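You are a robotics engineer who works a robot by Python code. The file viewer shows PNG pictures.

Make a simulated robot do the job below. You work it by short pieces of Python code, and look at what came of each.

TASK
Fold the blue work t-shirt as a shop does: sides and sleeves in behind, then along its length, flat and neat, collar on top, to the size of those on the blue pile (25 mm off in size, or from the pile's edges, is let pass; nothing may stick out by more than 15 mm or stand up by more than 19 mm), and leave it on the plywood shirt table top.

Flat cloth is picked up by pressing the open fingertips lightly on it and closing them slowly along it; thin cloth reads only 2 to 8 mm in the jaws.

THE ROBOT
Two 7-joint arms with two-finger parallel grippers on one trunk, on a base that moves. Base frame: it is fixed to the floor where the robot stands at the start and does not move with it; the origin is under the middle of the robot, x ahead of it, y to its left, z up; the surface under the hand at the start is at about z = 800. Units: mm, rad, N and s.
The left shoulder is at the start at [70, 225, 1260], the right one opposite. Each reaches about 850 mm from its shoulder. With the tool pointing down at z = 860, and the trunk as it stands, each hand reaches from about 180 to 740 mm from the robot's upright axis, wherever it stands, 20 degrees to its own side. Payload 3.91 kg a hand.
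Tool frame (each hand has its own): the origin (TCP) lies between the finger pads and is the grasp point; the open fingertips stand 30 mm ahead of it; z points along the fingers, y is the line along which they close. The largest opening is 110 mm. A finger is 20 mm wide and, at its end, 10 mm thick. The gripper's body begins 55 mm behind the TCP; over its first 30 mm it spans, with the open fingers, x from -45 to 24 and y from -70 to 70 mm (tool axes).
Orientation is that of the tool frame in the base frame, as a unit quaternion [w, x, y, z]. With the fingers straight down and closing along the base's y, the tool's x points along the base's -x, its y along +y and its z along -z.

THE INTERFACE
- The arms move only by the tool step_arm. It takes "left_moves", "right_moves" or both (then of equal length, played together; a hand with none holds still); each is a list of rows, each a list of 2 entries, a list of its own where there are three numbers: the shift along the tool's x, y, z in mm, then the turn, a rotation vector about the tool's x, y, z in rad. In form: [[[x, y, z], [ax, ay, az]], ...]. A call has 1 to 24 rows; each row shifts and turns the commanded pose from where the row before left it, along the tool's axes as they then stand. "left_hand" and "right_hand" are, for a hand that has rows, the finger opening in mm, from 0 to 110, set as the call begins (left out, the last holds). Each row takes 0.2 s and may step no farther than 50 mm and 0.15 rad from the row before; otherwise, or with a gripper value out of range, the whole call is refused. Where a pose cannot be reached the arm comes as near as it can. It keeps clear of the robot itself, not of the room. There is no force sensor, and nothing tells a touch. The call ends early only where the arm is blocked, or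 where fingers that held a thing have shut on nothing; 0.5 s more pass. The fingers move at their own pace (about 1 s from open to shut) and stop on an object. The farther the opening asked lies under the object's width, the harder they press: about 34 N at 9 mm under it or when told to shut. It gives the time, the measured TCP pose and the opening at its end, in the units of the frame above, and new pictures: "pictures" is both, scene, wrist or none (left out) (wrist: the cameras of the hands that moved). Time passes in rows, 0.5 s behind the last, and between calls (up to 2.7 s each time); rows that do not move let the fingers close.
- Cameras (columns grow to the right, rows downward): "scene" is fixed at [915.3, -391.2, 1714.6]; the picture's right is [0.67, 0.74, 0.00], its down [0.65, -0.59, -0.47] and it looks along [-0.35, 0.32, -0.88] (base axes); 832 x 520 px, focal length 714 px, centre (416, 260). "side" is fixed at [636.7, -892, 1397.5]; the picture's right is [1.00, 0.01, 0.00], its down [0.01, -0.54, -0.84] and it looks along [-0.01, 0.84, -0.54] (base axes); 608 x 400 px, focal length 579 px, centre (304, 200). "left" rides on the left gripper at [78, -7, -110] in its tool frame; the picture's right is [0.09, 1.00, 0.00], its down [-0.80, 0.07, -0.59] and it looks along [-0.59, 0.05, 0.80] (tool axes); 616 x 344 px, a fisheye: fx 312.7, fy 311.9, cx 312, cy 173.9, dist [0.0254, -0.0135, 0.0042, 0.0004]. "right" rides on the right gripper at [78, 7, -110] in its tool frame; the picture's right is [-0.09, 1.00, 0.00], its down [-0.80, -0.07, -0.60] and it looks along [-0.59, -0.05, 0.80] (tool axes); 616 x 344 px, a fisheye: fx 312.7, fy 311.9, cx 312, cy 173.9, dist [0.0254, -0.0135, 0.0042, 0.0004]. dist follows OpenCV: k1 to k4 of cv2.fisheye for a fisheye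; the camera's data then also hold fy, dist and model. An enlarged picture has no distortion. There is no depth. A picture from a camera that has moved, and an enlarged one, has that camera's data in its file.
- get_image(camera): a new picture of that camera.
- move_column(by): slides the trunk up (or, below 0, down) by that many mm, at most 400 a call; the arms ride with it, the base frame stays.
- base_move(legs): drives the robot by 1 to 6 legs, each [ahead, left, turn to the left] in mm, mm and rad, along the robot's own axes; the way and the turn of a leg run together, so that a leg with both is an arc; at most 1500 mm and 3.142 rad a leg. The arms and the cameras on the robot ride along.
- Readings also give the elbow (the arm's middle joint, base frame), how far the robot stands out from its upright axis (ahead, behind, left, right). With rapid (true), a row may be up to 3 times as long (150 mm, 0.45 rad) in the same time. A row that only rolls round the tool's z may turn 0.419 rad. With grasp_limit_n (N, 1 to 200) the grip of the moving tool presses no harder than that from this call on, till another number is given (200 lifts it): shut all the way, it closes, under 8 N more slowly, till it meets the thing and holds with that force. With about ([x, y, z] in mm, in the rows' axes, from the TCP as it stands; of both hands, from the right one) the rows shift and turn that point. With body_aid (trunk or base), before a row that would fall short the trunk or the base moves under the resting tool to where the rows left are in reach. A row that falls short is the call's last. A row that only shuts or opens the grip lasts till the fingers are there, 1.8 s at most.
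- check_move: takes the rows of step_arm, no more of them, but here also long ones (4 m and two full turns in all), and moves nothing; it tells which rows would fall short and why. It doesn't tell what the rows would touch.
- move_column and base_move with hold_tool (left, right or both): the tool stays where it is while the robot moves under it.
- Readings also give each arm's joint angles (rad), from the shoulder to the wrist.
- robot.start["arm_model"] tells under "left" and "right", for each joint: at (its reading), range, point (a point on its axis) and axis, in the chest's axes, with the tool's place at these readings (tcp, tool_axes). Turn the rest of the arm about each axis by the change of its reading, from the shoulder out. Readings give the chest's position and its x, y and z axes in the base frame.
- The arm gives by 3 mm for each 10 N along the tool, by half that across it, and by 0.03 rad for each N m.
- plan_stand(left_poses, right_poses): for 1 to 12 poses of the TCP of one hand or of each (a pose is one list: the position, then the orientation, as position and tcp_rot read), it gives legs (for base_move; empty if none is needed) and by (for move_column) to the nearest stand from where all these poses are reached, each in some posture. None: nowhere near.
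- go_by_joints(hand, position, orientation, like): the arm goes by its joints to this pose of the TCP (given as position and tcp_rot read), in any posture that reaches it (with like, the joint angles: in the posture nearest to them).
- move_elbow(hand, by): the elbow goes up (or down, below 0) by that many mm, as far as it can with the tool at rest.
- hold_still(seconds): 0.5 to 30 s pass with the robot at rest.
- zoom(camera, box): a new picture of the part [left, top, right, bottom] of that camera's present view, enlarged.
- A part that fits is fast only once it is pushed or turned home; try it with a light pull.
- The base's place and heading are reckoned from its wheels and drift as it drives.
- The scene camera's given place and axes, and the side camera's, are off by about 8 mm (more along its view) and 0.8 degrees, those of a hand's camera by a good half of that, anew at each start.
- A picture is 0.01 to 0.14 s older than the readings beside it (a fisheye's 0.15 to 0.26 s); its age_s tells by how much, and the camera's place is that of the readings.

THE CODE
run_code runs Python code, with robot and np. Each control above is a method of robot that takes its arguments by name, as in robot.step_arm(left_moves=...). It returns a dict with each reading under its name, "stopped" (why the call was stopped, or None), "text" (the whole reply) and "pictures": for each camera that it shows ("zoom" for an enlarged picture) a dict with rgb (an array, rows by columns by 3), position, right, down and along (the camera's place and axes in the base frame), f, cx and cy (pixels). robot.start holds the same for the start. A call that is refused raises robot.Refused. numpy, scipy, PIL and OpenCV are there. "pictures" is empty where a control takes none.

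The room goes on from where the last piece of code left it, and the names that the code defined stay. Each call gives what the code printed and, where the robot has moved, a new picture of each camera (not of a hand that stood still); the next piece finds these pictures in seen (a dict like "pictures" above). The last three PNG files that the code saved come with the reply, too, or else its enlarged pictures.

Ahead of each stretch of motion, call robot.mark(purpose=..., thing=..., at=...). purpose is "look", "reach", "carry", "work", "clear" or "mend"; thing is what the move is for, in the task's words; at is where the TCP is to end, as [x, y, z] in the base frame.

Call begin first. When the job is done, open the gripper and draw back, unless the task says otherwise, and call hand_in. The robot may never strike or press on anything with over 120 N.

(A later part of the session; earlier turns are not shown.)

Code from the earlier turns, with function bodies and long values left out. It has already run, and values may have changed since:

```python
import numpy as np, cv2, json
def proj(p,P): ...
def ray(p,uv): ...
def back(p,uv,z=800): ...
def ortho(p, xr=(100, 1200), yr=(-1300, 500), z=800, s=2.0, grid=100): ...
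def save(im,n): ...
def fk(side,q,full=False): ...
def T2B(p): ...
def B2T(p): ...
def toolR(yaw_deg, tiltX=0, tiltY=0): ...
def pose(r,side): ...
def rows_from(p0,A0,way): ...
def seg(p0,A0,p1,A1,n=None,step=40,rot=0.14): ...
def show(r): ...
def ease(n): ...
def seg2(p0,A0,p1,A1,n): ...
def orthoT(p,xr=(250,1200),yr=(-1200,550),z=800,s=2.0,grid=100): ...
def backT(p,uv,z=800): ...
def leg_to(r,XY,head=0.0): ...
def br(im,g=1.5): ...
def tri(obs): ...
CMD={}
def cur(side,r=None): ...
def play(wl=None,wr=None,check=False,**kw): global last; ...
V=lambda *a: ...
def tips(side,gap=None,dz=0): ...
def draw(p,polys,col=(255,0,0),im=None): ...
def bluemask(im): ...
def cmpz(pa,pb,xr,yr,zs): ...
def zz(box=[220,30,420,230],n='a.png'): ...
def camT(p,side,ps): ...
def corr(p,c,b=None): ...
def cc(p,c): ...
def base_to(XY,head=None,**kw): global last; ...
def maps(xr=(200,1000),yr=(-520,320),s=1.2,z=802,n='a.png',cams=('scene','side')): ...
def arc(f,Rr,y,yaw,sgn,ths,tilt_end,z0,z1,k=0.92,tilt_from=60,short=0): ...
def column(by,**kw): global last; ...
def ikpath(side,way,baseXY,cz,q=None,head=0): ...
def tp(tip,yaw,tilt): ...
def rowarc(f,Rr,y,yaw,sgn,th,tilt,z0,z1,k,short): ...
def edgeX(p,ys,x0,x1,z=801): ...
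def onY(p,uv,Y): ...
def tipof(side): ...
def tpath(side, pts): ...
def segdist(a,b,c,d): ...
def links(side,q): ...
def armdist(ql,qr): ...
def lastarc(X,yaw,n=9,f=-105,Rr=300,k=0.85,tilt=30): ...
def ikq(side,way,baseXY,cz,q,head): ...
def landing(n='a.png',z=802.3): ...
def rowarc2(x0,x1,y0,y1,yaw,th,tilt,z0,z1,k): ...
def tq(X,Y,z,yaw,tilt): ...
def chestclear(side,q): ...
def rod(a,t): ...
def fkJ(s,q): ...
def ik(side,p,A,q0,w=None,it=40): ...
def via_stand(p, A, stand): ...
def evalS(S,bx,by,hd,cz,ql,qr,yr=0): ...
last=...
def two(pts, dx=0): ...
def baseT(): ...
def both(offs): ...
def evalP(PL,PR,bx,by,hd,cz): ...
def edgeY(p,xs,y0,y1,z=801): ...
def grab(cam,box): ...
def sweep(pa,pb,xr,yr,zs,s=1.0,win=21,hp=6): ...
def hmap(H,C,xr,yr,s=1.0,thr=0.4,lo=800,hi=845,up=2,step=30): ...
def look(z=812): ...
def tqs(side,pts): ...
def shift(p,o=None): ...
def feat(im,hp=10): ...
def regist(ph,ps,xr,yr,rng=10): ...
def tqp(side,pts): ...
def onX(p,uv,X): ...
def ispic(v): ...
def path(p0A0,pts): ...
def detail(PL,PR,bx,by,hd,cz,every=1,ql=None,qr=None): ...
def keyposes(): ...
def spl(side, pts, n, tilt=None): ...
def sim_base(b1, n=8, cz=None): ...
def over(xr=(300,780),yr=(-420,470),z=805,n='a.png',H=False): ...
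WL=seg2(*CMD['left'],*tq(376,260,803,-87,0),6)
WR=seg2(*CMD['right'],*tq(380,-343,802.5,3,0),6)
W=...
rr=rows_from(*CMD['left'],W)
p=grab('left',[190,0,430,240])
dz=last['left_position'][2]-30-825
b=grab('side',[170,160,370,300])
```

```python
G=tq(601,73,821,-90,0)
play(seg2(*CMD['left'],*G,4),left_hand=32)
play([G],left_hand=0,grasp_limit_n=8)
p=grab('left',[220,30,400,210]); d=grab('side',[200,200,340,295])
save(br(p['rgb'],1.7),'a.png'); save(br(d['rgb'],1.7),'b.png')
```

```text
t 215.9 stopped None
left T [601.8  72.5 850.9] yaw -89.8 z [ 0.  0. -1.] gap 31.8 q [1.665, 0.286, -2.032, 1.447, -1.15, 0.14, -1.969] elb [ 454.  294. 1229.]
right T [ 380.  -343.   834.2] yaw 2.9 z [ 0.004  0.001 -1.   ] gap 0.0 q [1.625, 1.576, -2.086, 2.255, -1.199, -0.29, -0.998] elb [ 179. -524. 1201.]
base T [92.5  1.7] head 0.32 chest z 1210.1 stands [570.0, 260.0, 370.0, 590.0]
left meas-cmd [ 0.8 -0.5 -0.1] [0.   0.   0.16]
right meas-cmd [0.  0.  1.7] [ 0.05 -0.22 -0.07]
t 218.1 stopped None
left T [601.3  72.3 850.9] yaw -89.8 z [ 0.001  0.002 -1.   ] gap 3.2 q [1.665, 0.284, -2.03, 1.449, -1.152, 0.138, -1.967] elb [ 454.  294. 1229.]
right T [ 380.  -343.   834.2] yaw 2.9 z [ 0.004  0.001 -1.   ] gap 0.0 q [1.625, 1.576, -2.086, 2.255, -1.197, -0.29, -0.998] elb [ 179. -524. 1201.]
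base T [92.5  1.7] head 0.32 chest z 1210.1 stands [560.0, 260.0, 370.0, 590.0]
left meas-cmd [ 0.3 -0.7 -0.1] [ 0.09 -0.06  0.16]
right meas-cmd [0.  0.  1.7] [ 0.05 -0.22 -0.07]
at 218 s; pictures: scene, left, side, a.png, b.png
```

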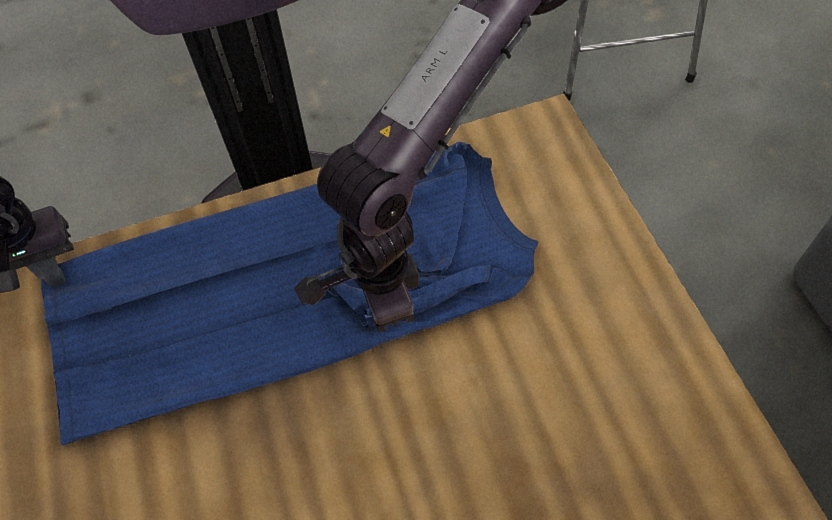

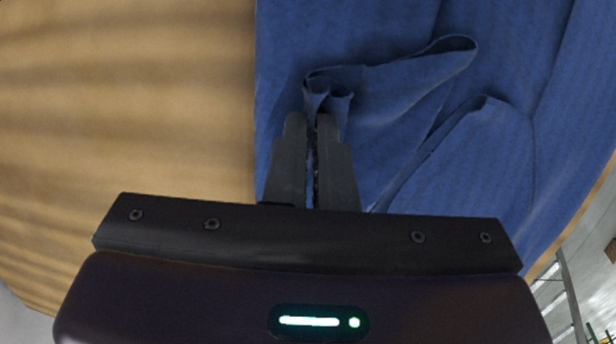

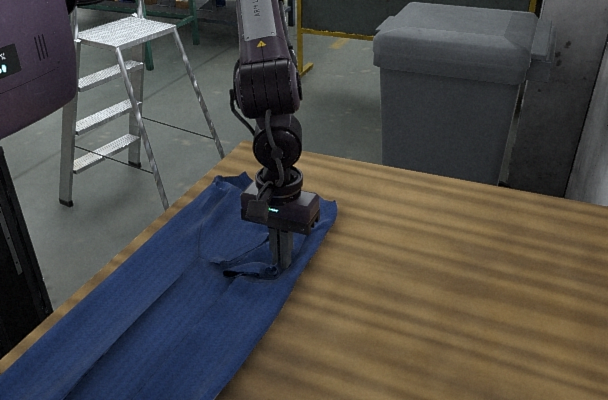

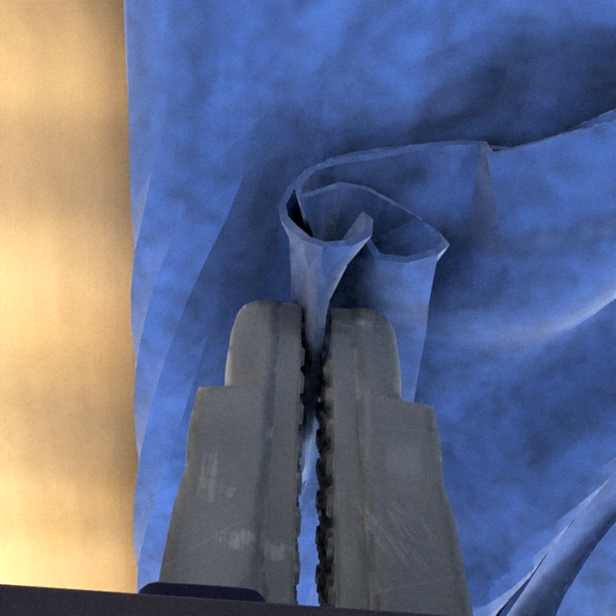

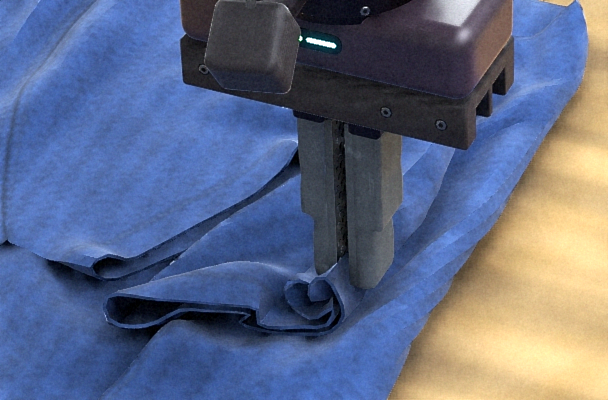

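```python
W=spl('left',[(601,73,821,-90),(614,84,862,-91),(616,106,900,-94),(604,126,930,-98)],7)
robot.mark(purpose='mend',thing='far sleeve of the blue work t-shirt: lay it flat',at=T2B(tq(455,145,822,-146,0)[0]).tolist())
play(W,grasp_limit_n=15)
a=grab('scene',[260,130,560,380]); b=grab('side',[170,140,370,310])
save(br(a['rgb'],1.6),'a.png'); save(cv2.resize(br(b['rgb'],1.8),None,fx=1.5,fy=1.5,interpolation=cv2.INTER_CUBIC),'b.png')
```

```text
t 220.3 stopped None
left T [604.9 125.3 959.7] yaw -97.7 z [-0.002  0.001 -1.   ] gap 3.2 q [1.934, 0.45, -2.037, 1.613, -1.257, 0.311, -2.143] elb [ 425.  342. 1301.]
right T [ 380.1 -342.8  834.2] yaw 2.9 z [ 0.004 -0.001 -1.   ] gap 0.0 q [1.623, 1.576, -2.087, 2.253, -1.197, -0.291, -0.998] elb [ 179. -524. 1202.]
base T [92.5  1.7] head 0.32 chest z 1210.6 stands [570.0, 260.0, 420.0, 590.0]
left meas-cmd [ 0.9 -0.7 -0.3] [0.07 0.09 0.28]
right meas-cmd [0.1 0.2 1.7] [-0.06 -0.25 -0.07]
at 221 s; pictures: scene, left, side, a.png, b.png
```

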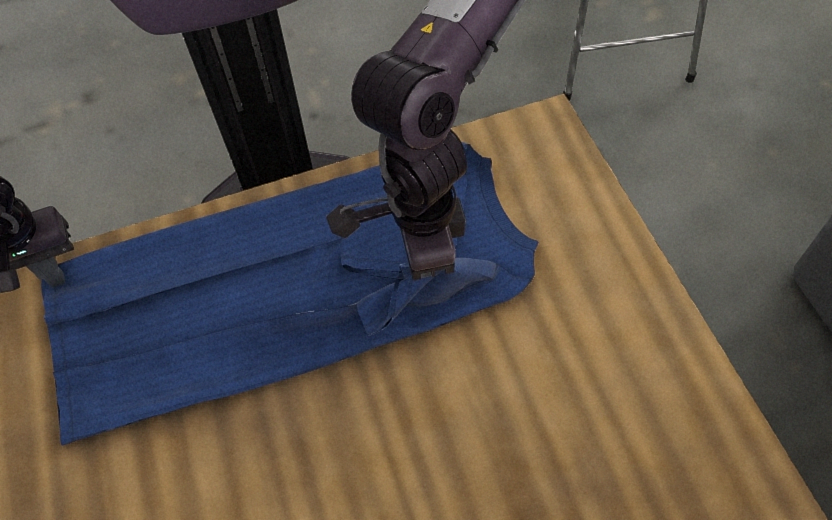

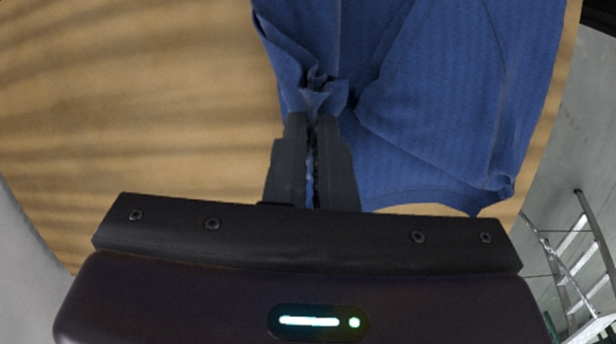

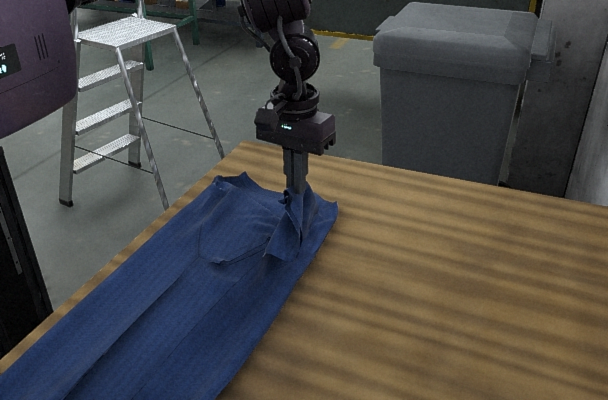

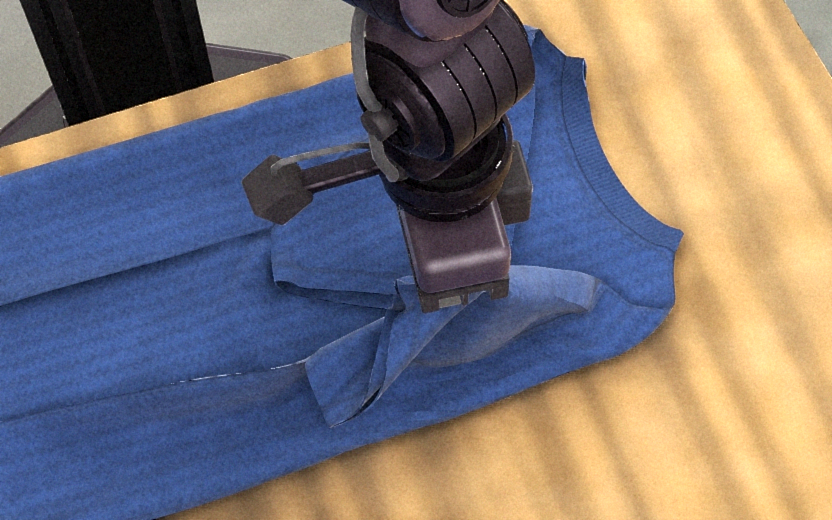

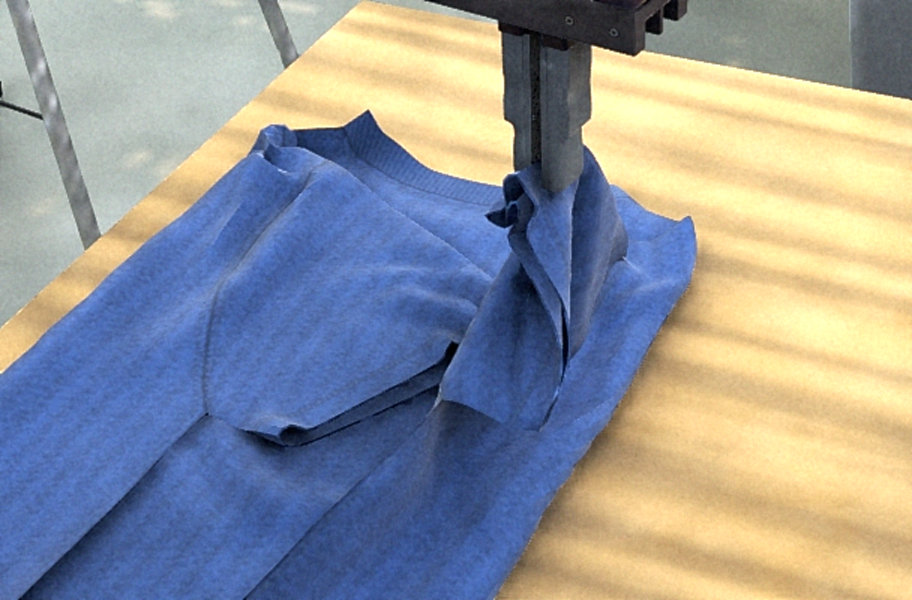

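```python
p=grab('left',[250,20,430,200]); b=grab('side',[235,205,315,270])
save(br(p['rgb'],1.9),'a.png'); save(cv2.resize(br(b['rgb'],2.0),None,fx=1.5,fy=1.5,interpolation=cv2.INTER_CUBIC),'b.png')
p2=grab('left',[440,130,560,230]); save(br(p2['rgb'],1.9),'c.png')
```

```text
at 222 s; pictures: a.png, b.png, c.png
```

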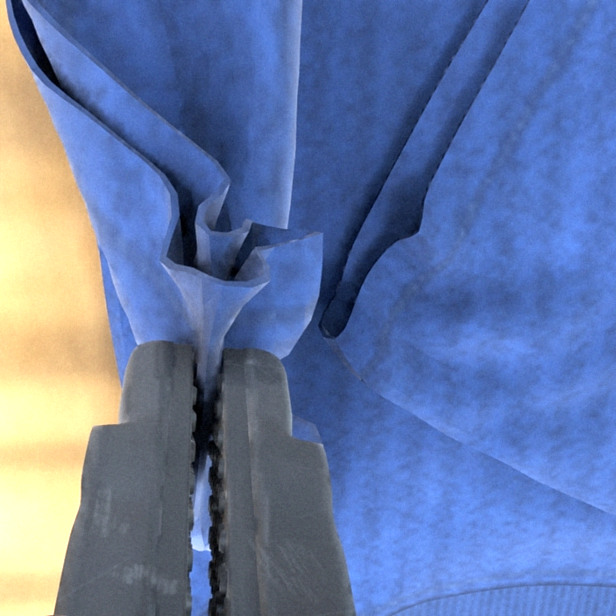

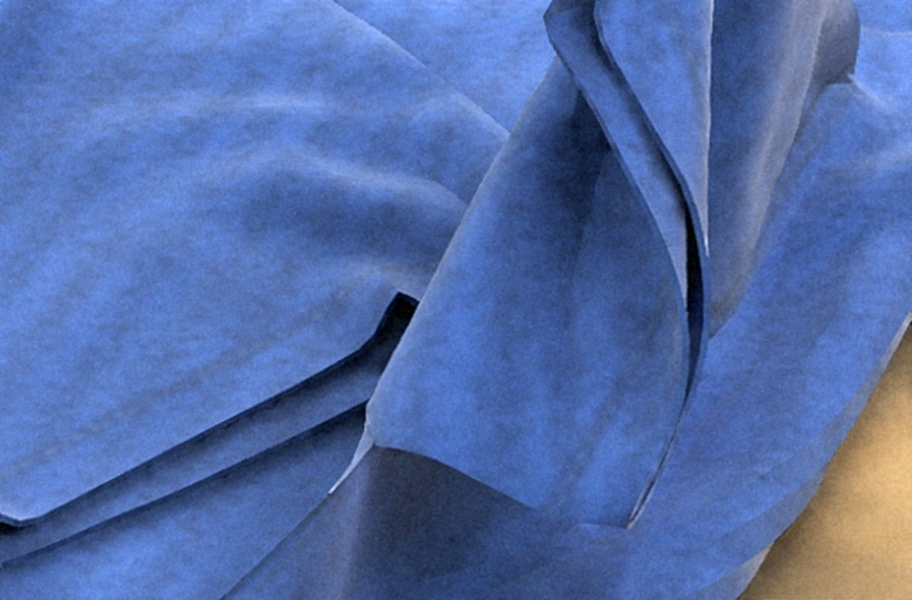

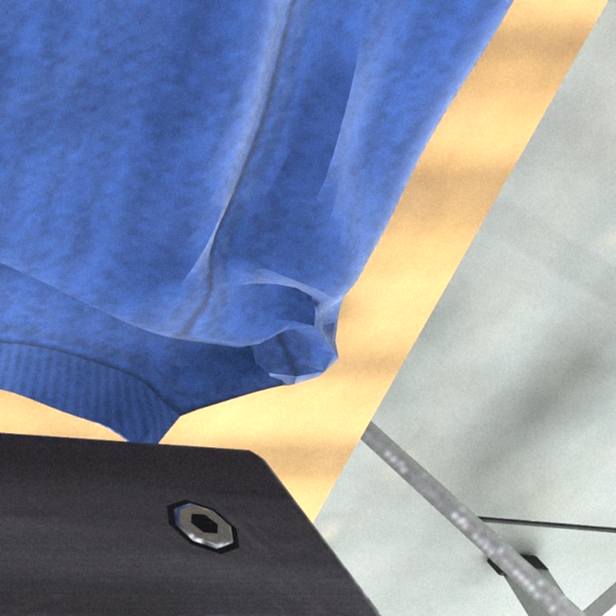

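```python
W=spl('left',[(604,126,930,-98),(562,140,924,-112),(508,149,890,-130),(470,150,850,-142),(458,148,832,-146)],12)
rr=rows_from(*CMD['left'],W); print(len(W),max(np.linalg.norm(r[0]) for r in rr),max(np.linalg.norm(r[1]) for r in rr))
print(evalP(W,[CMD['right']]*len(W),92.5,1.7,0.3,1211))
play(W)
a=grab('scene',[260,130,560,380]); b=grab('side',[170,150,370,310]); p=grab('left',[150,0,470,230])
save(br(a['rgb'],1.6),'a.png'); save(cv2.resize(br(b['rgb'],1.8),None,fx=1.5,fy=1.5,interpolation=cv2.INTER_CUBIC),'b.png'); save(br(p['rgb'],1.7),'c.png')
```

```text
12 19.57025235970234 0.09230810705810416
(0, 0, 420, 172)
t 224.9 stopped None
left T [458.2 148.1 862.1] yaw -145.9 z [ 0.001  0.003 -1.   ] gap 3.2 q [1.859, 0.627, -2.217, 2.133, -1.052, -0.044, -2.7] elb [ 407.  390. 1271.]
right T [ 380.  -342.9  834.2] yaw 2.9 z [ 0.004 -0.001 -1.   ] gap 0.0 q [1.623, 1.574, -2.087, 2.253, -1.196, -0.291, -0.998] elb [ 179. -524. 1202.]
base T [92.5  1.7] head 0.32 chest z 1210.5 stands [420.0, 260.0, 460.0, 590.0]
left meas-cmd [0.2 0.1 0.1] [ 0.15 -0.05  0.09]
right meas-cmd [0.  0.1 1.7] [-0.06 -0.25 -0.07]
at 226 s; pictures: scene, left, side, a.png, b.png, c.png
```

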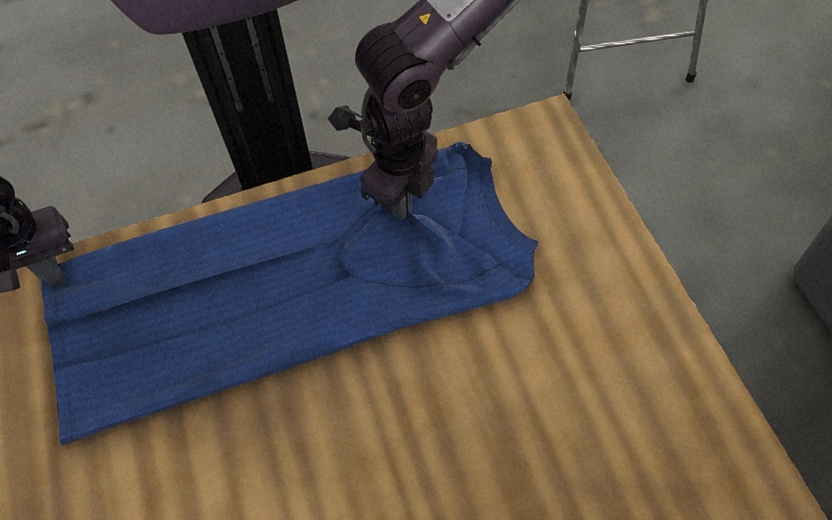

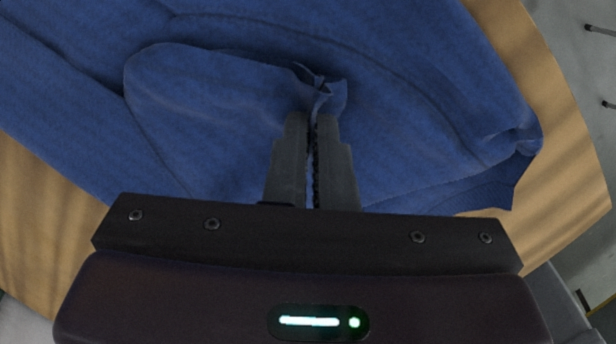

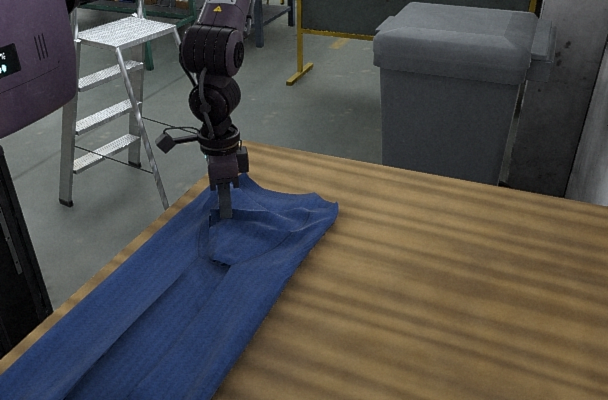

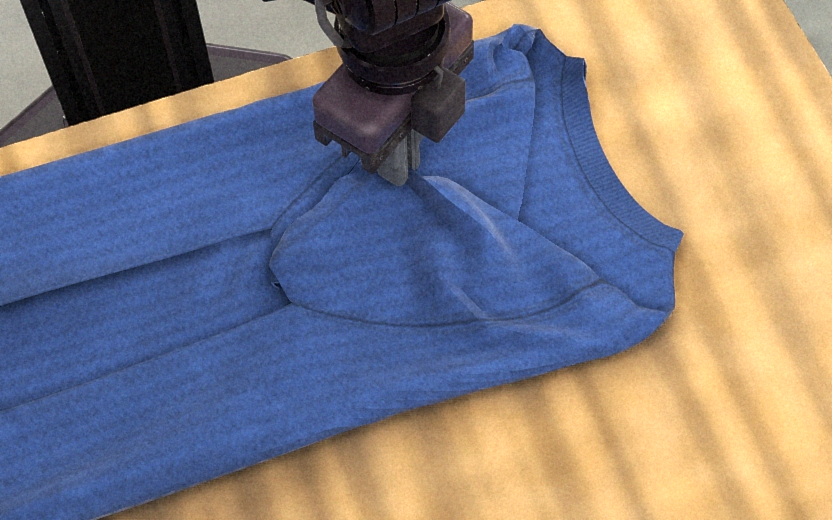

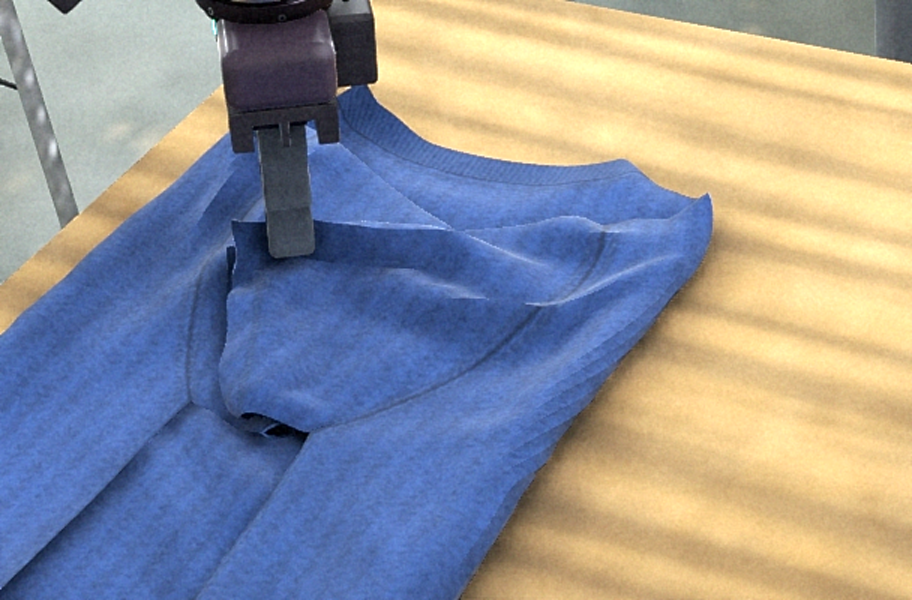

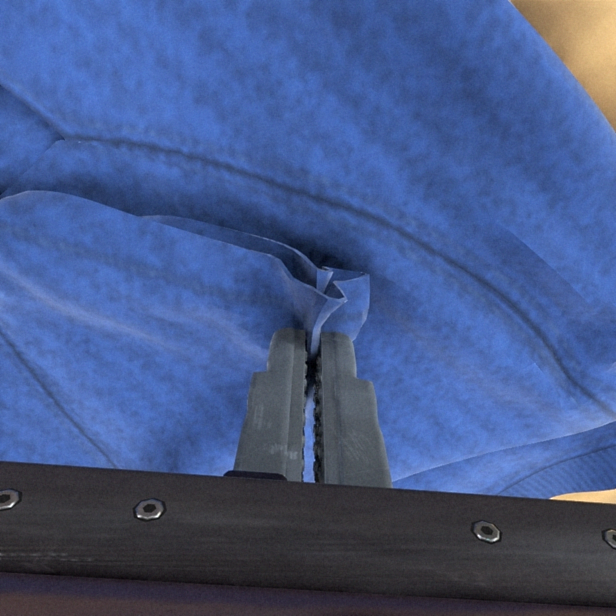

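```python
a,b=over(H=True)
print(edgeX(a,range(-350,281,35),590,670,z=806)); print(edgeX(a,range(-300,281,35),330,385,z=806))
```

```text
[621.5, 621.0, 622.0, 622.5, 623.0, 623.5, 624.5, 624.5, 625.0, 625.0, 625.0, 624.5, 625.0, 626.5, 628.5, 632.0, 634.0, 635.0, 619.5]
[350.0, 349.5, 349.5, 349.0, 349.0, 350.0, 351.0, 351.5, 352.0, 352.5, 354.0, 354.0, 354.0, 350.0, 338.5, 377.5, 359.0]
at 230 s; pictures: a.png, c.png
```

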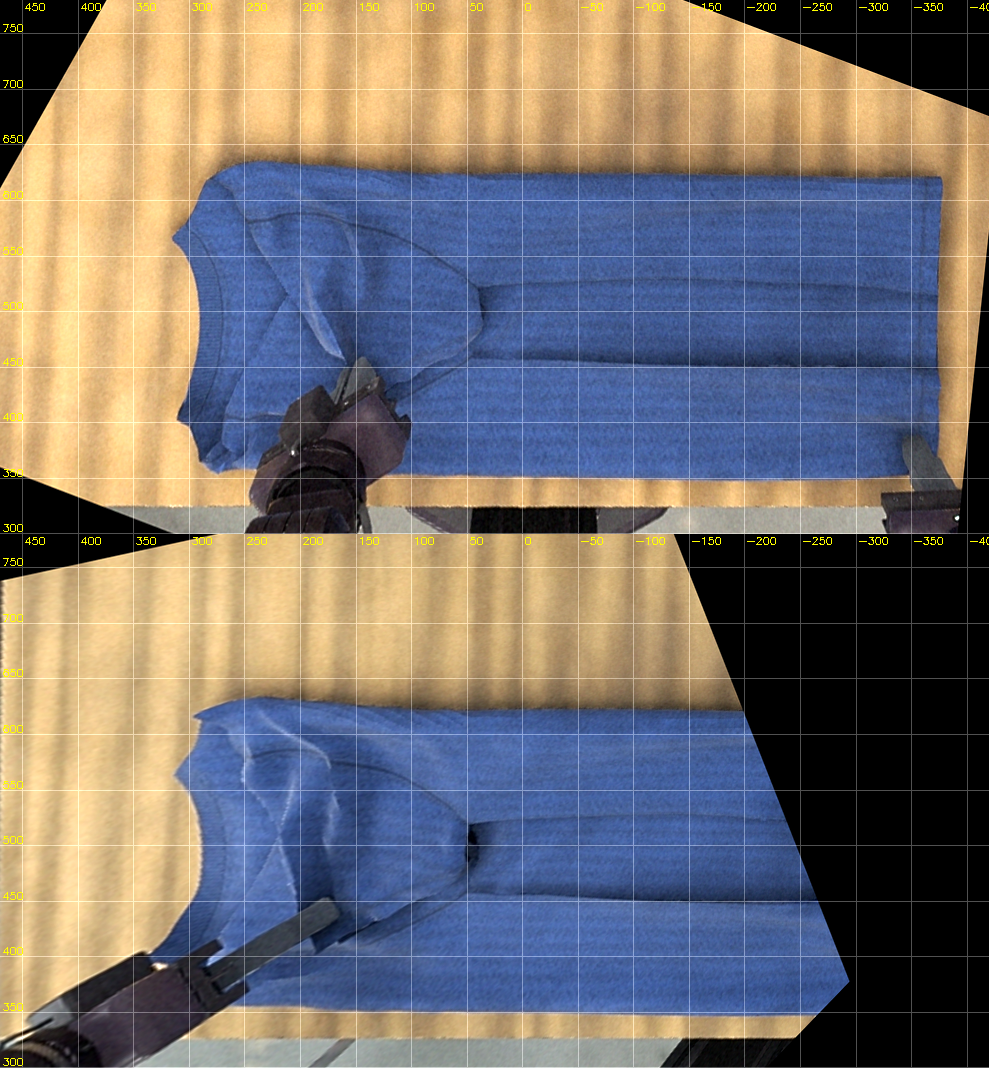

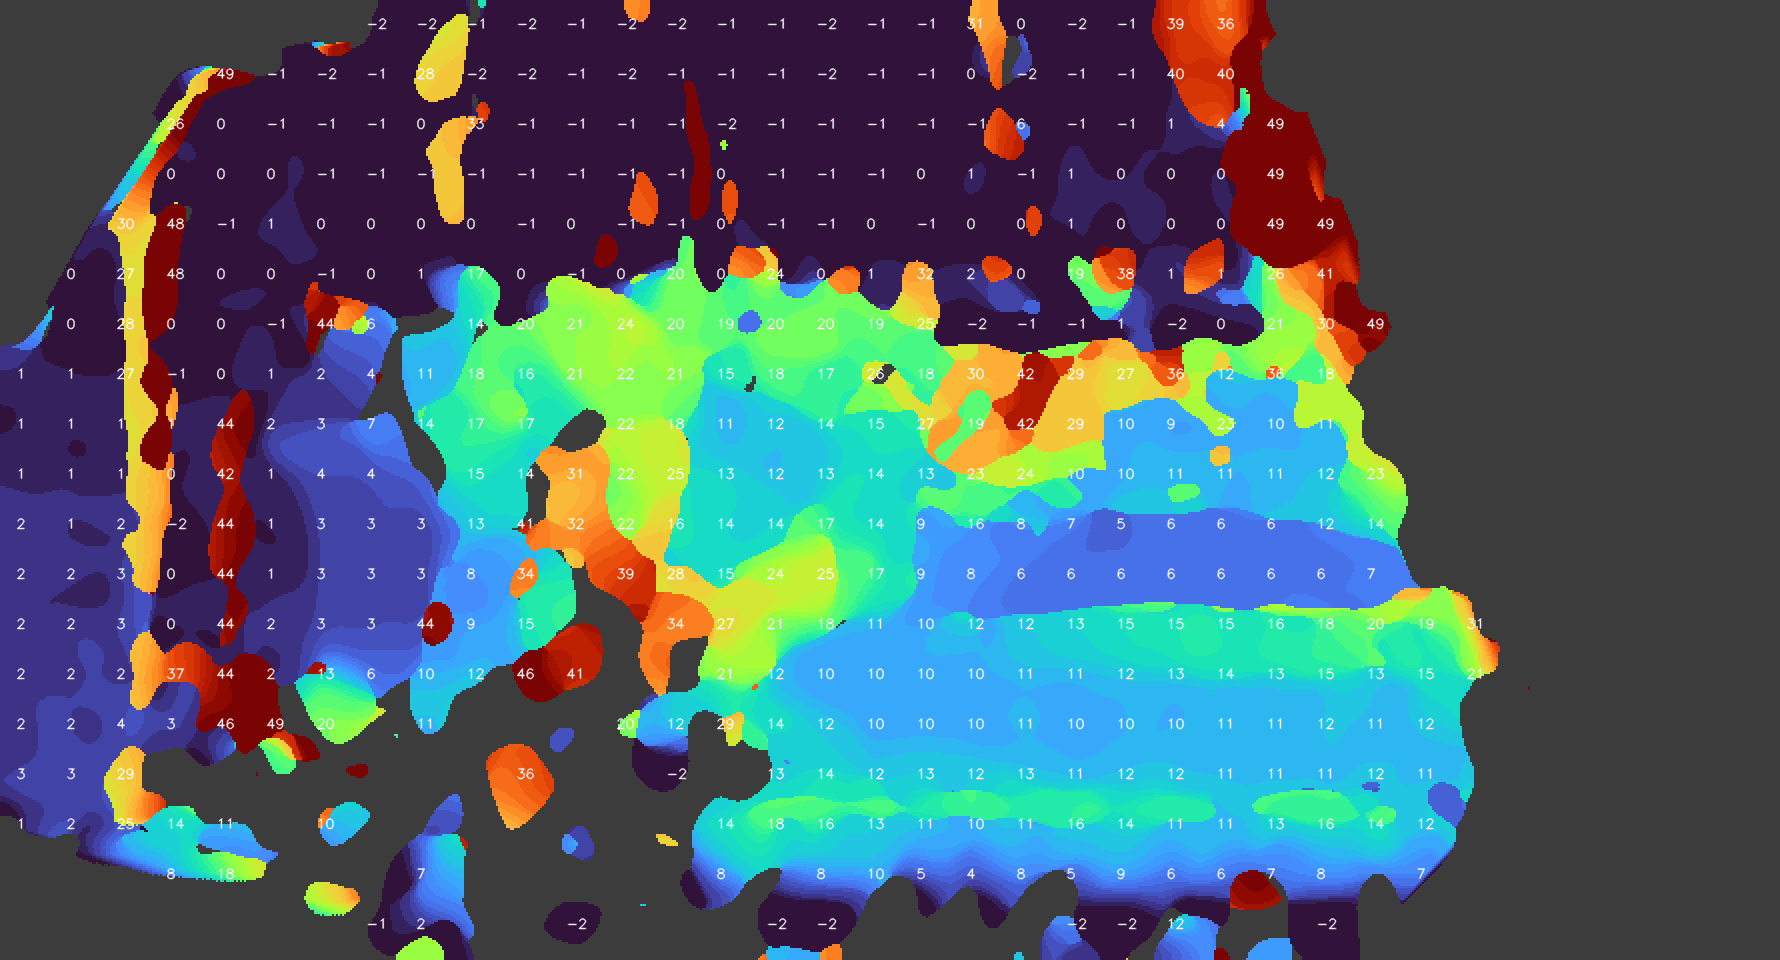

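```python
W=seg2(*CMD['left'],*tq(433,144,826,-146,0),4)
play(W)
a=grab('scene',[260,130,560,380]); b=grab('side',[170,150,370,310]); p=grab('left',[150,0,470,230])
save(br(a['rgb'],1.6),'a.png'); save(cv2.resize(br(b['rgb'],1.8),None,fx=1.5,fy=1.5,interpolation=cv2.INTER_CUBIC),'b.png'); save(br(p['rgb'],1.7),'c.png')
```

```text
t 233.5 stopped None
left T [433.1 143.8 856.6] yaw -145.9 z [ 0.001  0.003 -1.   ] gap 3.2 q [1.838, 0.625, -2.217, 2.201, -1.052, -0.101, -2.639] elb [ 408.  389. 1266.]
right T [ 380.  -342.9  834.3] yaw 2.9 z [ 0.004 -0.001 -1.   ] gap 0.0 q [1.623, 1.574, -2.087, 2.253, -1.196, -0.291, -0.998] elb [ 179. -524. 1202.]
base T [92.5  1.7] head 0.32 chest z 1210.5 stands [400.0, 260.0, 460.0, 590.0]
left meas-cmd [ 0.1 -0.2  0.6] [ 0.15 -0.05  0.09]
right meas-cmd [0.  0.1 1.8] [-0.06 -0.25 -0.07]
at 234 s; pictures: scene, left, side, a.png, b.png, c.png
```

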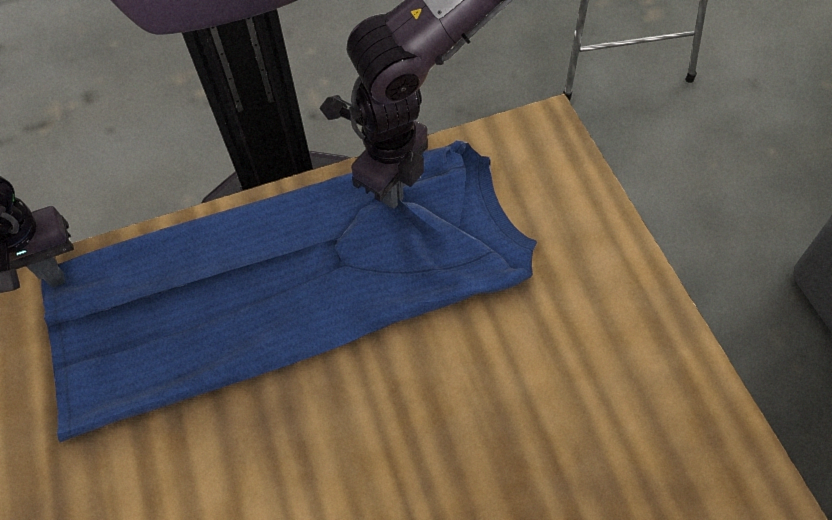

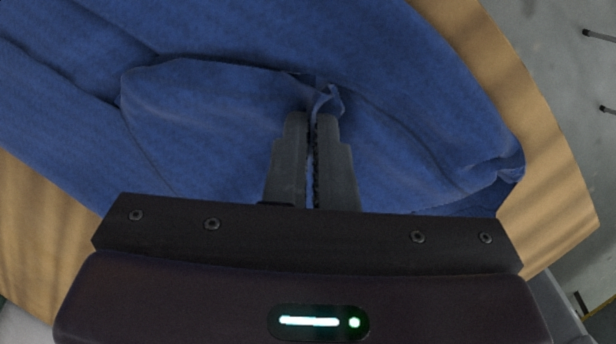

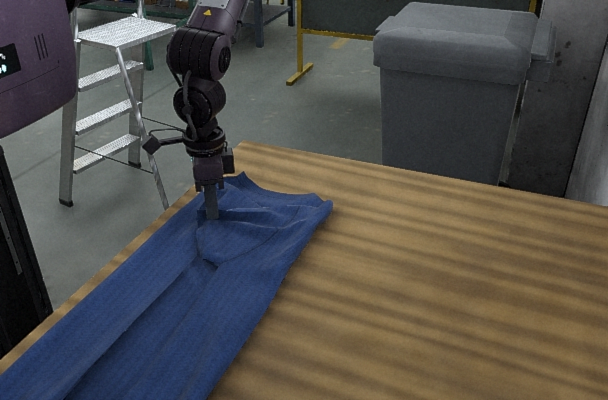

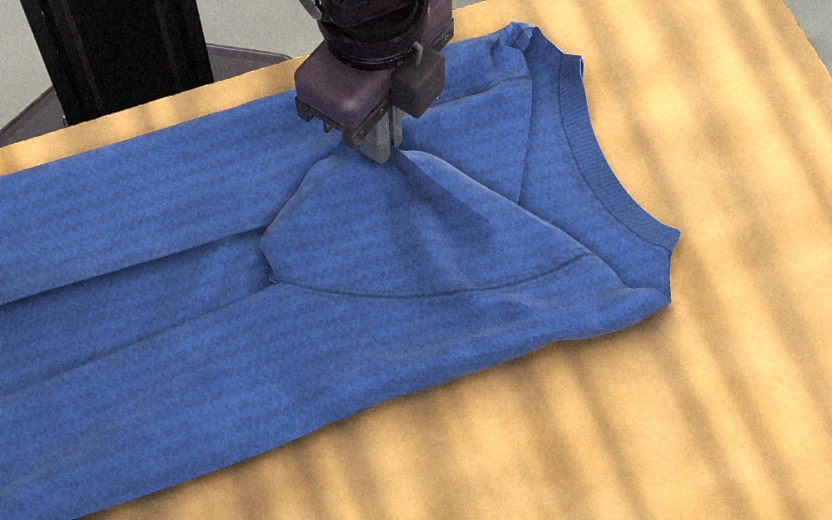

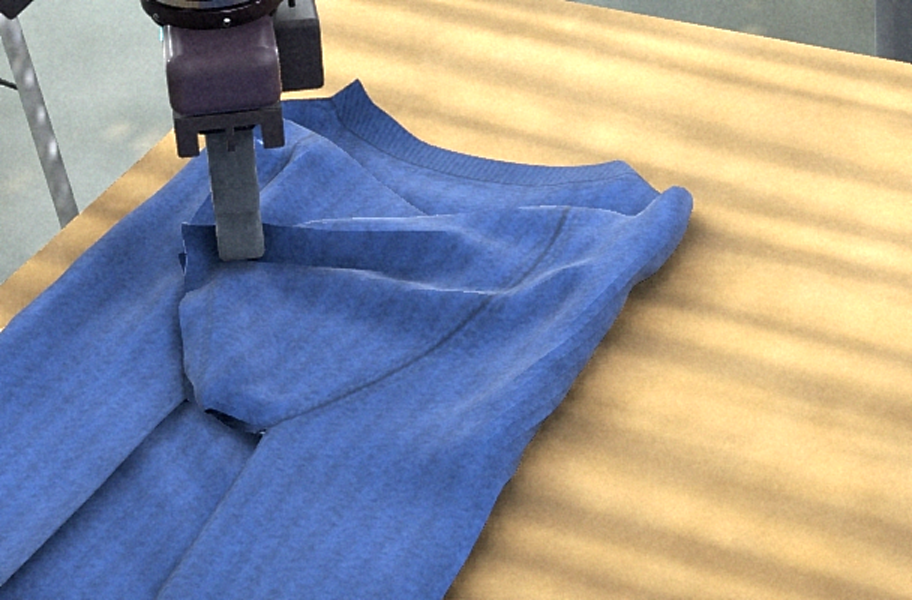

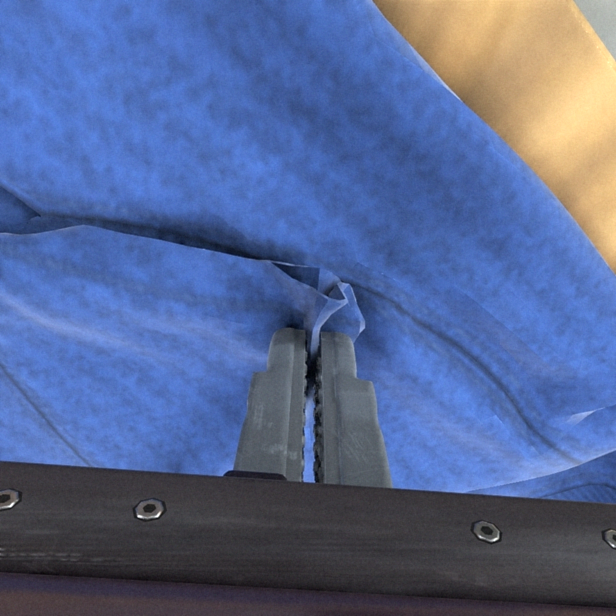

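```python
a,b=over(H=True)
print(edgeX(a,range(-350,281,35),580,670,z=806)); print(edgeX(a,range(-350,281,35),330,385,z=806))
```

```text
[616.5, 615.5, 616.5, 617.5, 618.0, 619.0, 619.5, 620.0, 620.5, 620.0, 619.0, 615.5, 613.0, 614.5, 614.0, 615.0, 616.5, 620.5, 614.5]
[337.0, 351.0, 349.5, 349.5, 348.5, 349.0, 349.5, 350.5, 351.0, 351.5, 352.0, 351.5, 351.5, 379.5, 333.0, 333.5, 358.5, 356.5, 355.0]
at 234 s; pictures: a.png, c.png
```

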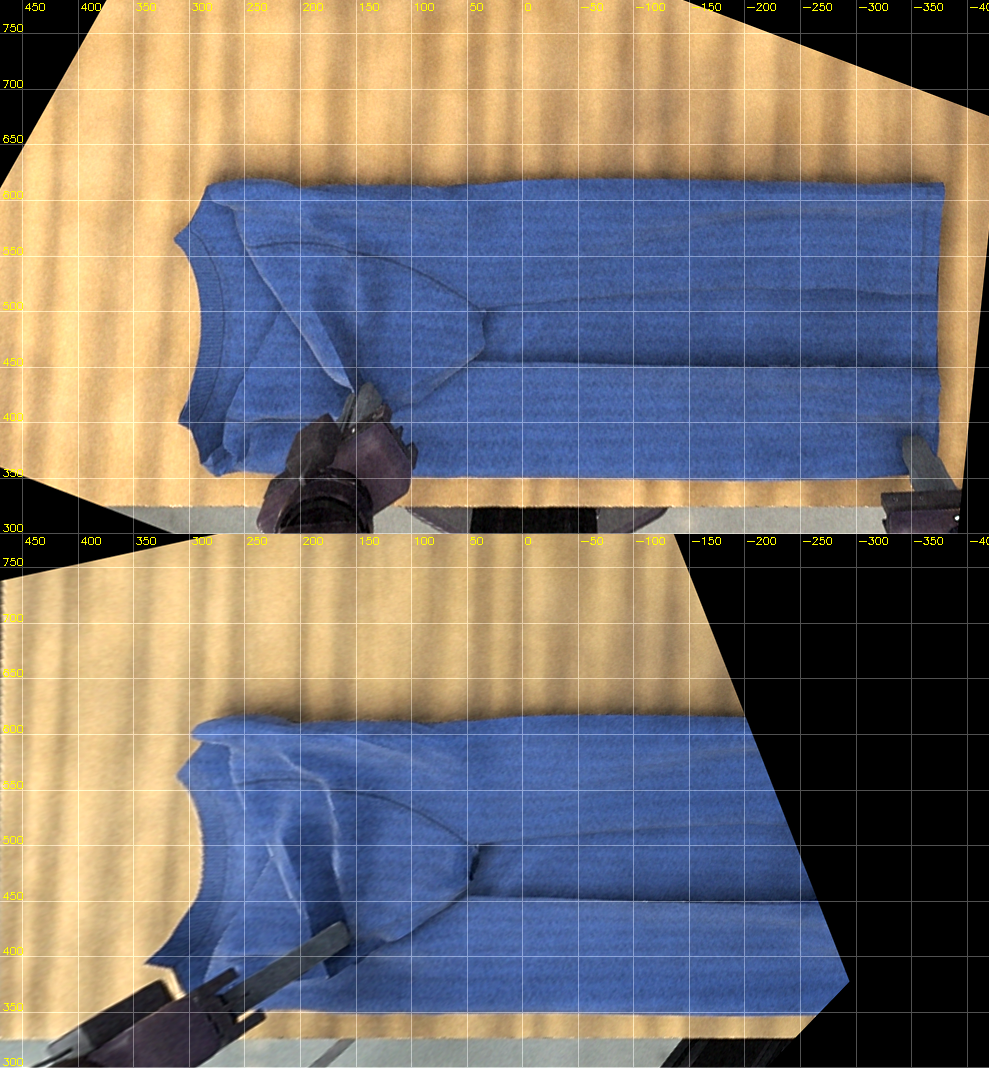

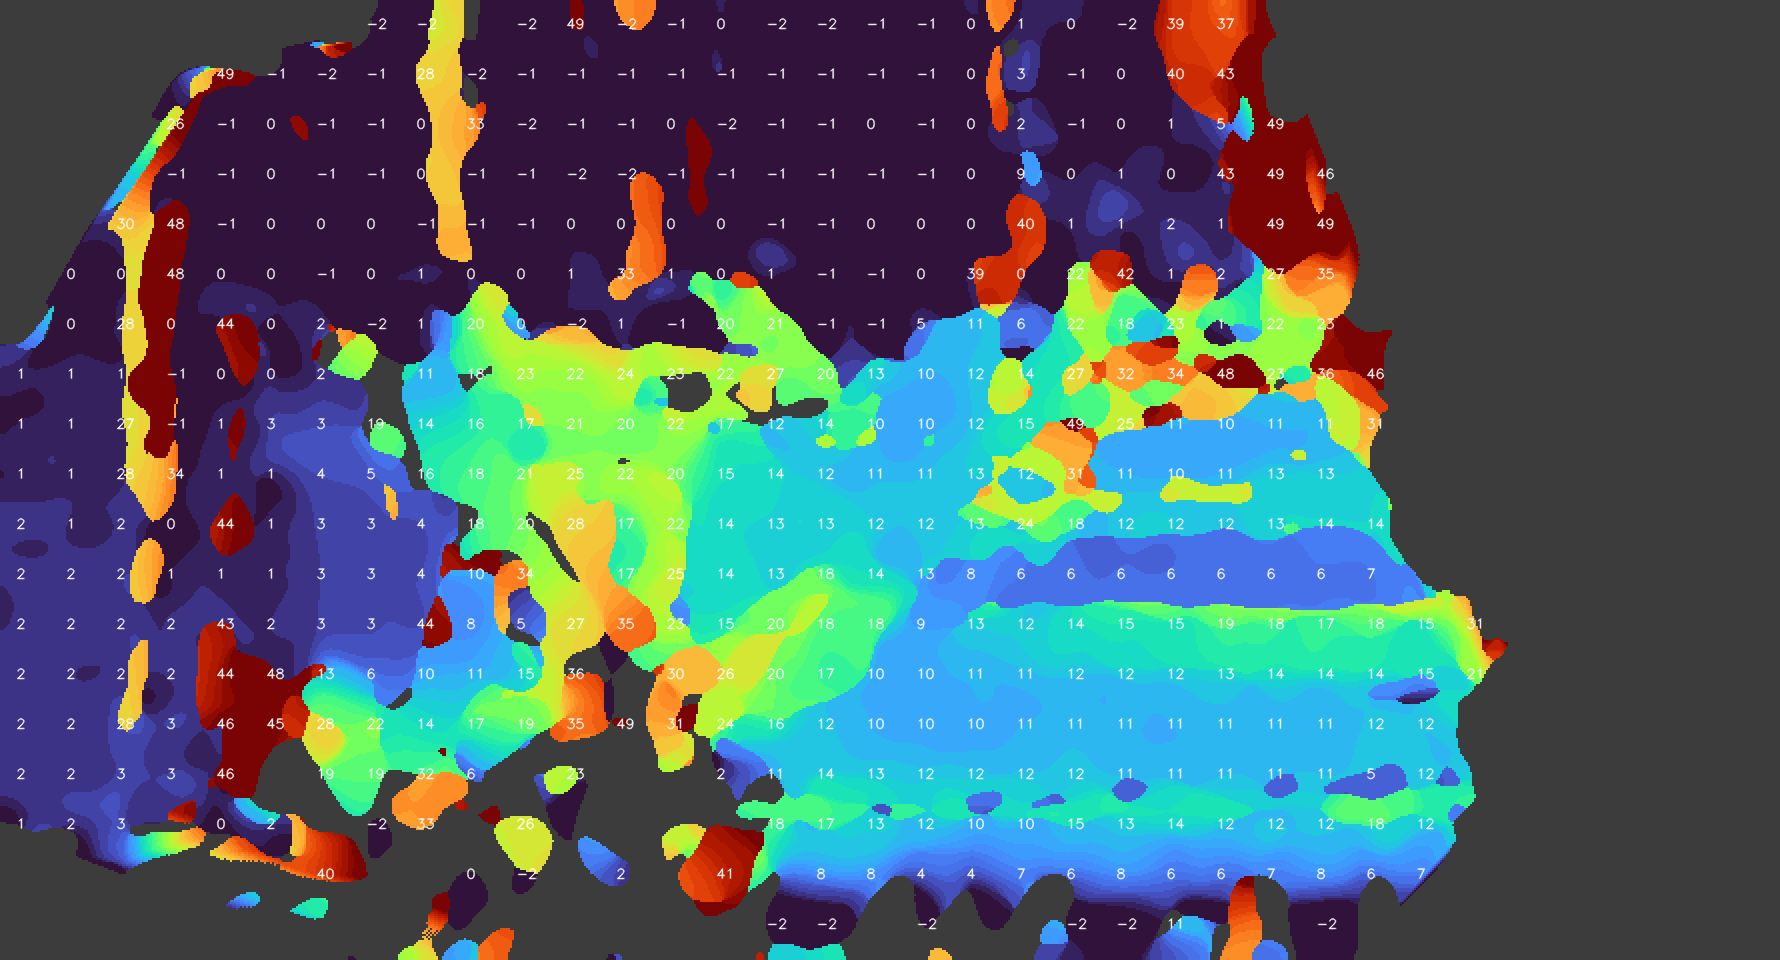

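```python
W=seg2(*CMD['left'],*tq(445,141,829,-146,0),2)
play(W)
W=[CMD['left']]+spl('left',[(445,141,829,-146),(445,143,850,-146),(450,165,885,-135),(462,200,905,-115)],7)
robot.mark(purpose='clear',thing='far sleeve of the blue work t-shirt',at=T2B(W[-1][0]).tolist())
play(W,left_hand=30)
a=grab('scene',[260,130,560,380]); b=grab('side',[170,150,370,310]); p=grab('left',[100,0,520,230])
save(br(a['rgb'],1.6),'a.png'); save(cv2.resize(br(b['rgb'],1.8),None,fx=1.5,fy=1.5,interpolation=cv2.INTER_CUBIC),'b.png'); save(br(p['rgb'],1.7),'c.png')
```

```text
t 234.4 stopped None
left T [445.  140.7 859.8] yaw -145.9 z [-0.     0.004 -1.   ] gap 3.2 q [1.841, 0.611, -2.204, 2.164, -1.058, -0.07, -2.655] elb [ 411.  386. 1267.]
right T [ 380.  -342.9  834.3] yaw 2.9 z [ 0.004 -0.001 -1.   ] gap 0.0 q [1.623, 1.574, -2.087, 2.253, -1.197, -0.291, -0.998] elb [ 179. -524. 1202.]
base T [92.5  1.7] head 0.32 chest z 1210.5 stands [400.0, 260.0, 460.0, 590.0]
left meas-cmd [ 0.  -0.3  0.8] [0.26 0.   0.09]
right meas-cmd [0.  0.1 1.8] [-0.06 -0.25 -0.07]
t 237.6 stopped None
left T [462.6 199.4 934.7] yaw -115.0 z [-0.001  0.001 -1.   ] gap 30.4 q [2.039, 0.876, -2.152, 2.234, -1.225, 0.103, -2.286] elb [ 349.  447. 1294.]
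right T [ 380.  -342.8  834.3] yaw 2.9 z [ 0.004 -0.001 -1.   ] gap 0.0 q [1.621, 1.573, -2.089, 2.25, -1.192, -0.293, -0.998] elb [ 180. -523. 1203.]
base T [92.5  1.7] head 0.32 chest z 1211.4 stands [430.0, 260.0, 520.0, 590.0]
left meas-cmd [ 0.6 -0.6 -0.3] [0.08 0.08 0.04]
right meas-cmd [-0.   0.2  1.8] [-0.06 -0.25 -0.07]
at 238 s; pictures: scene, left, side, a.png, b.png, c.png
```

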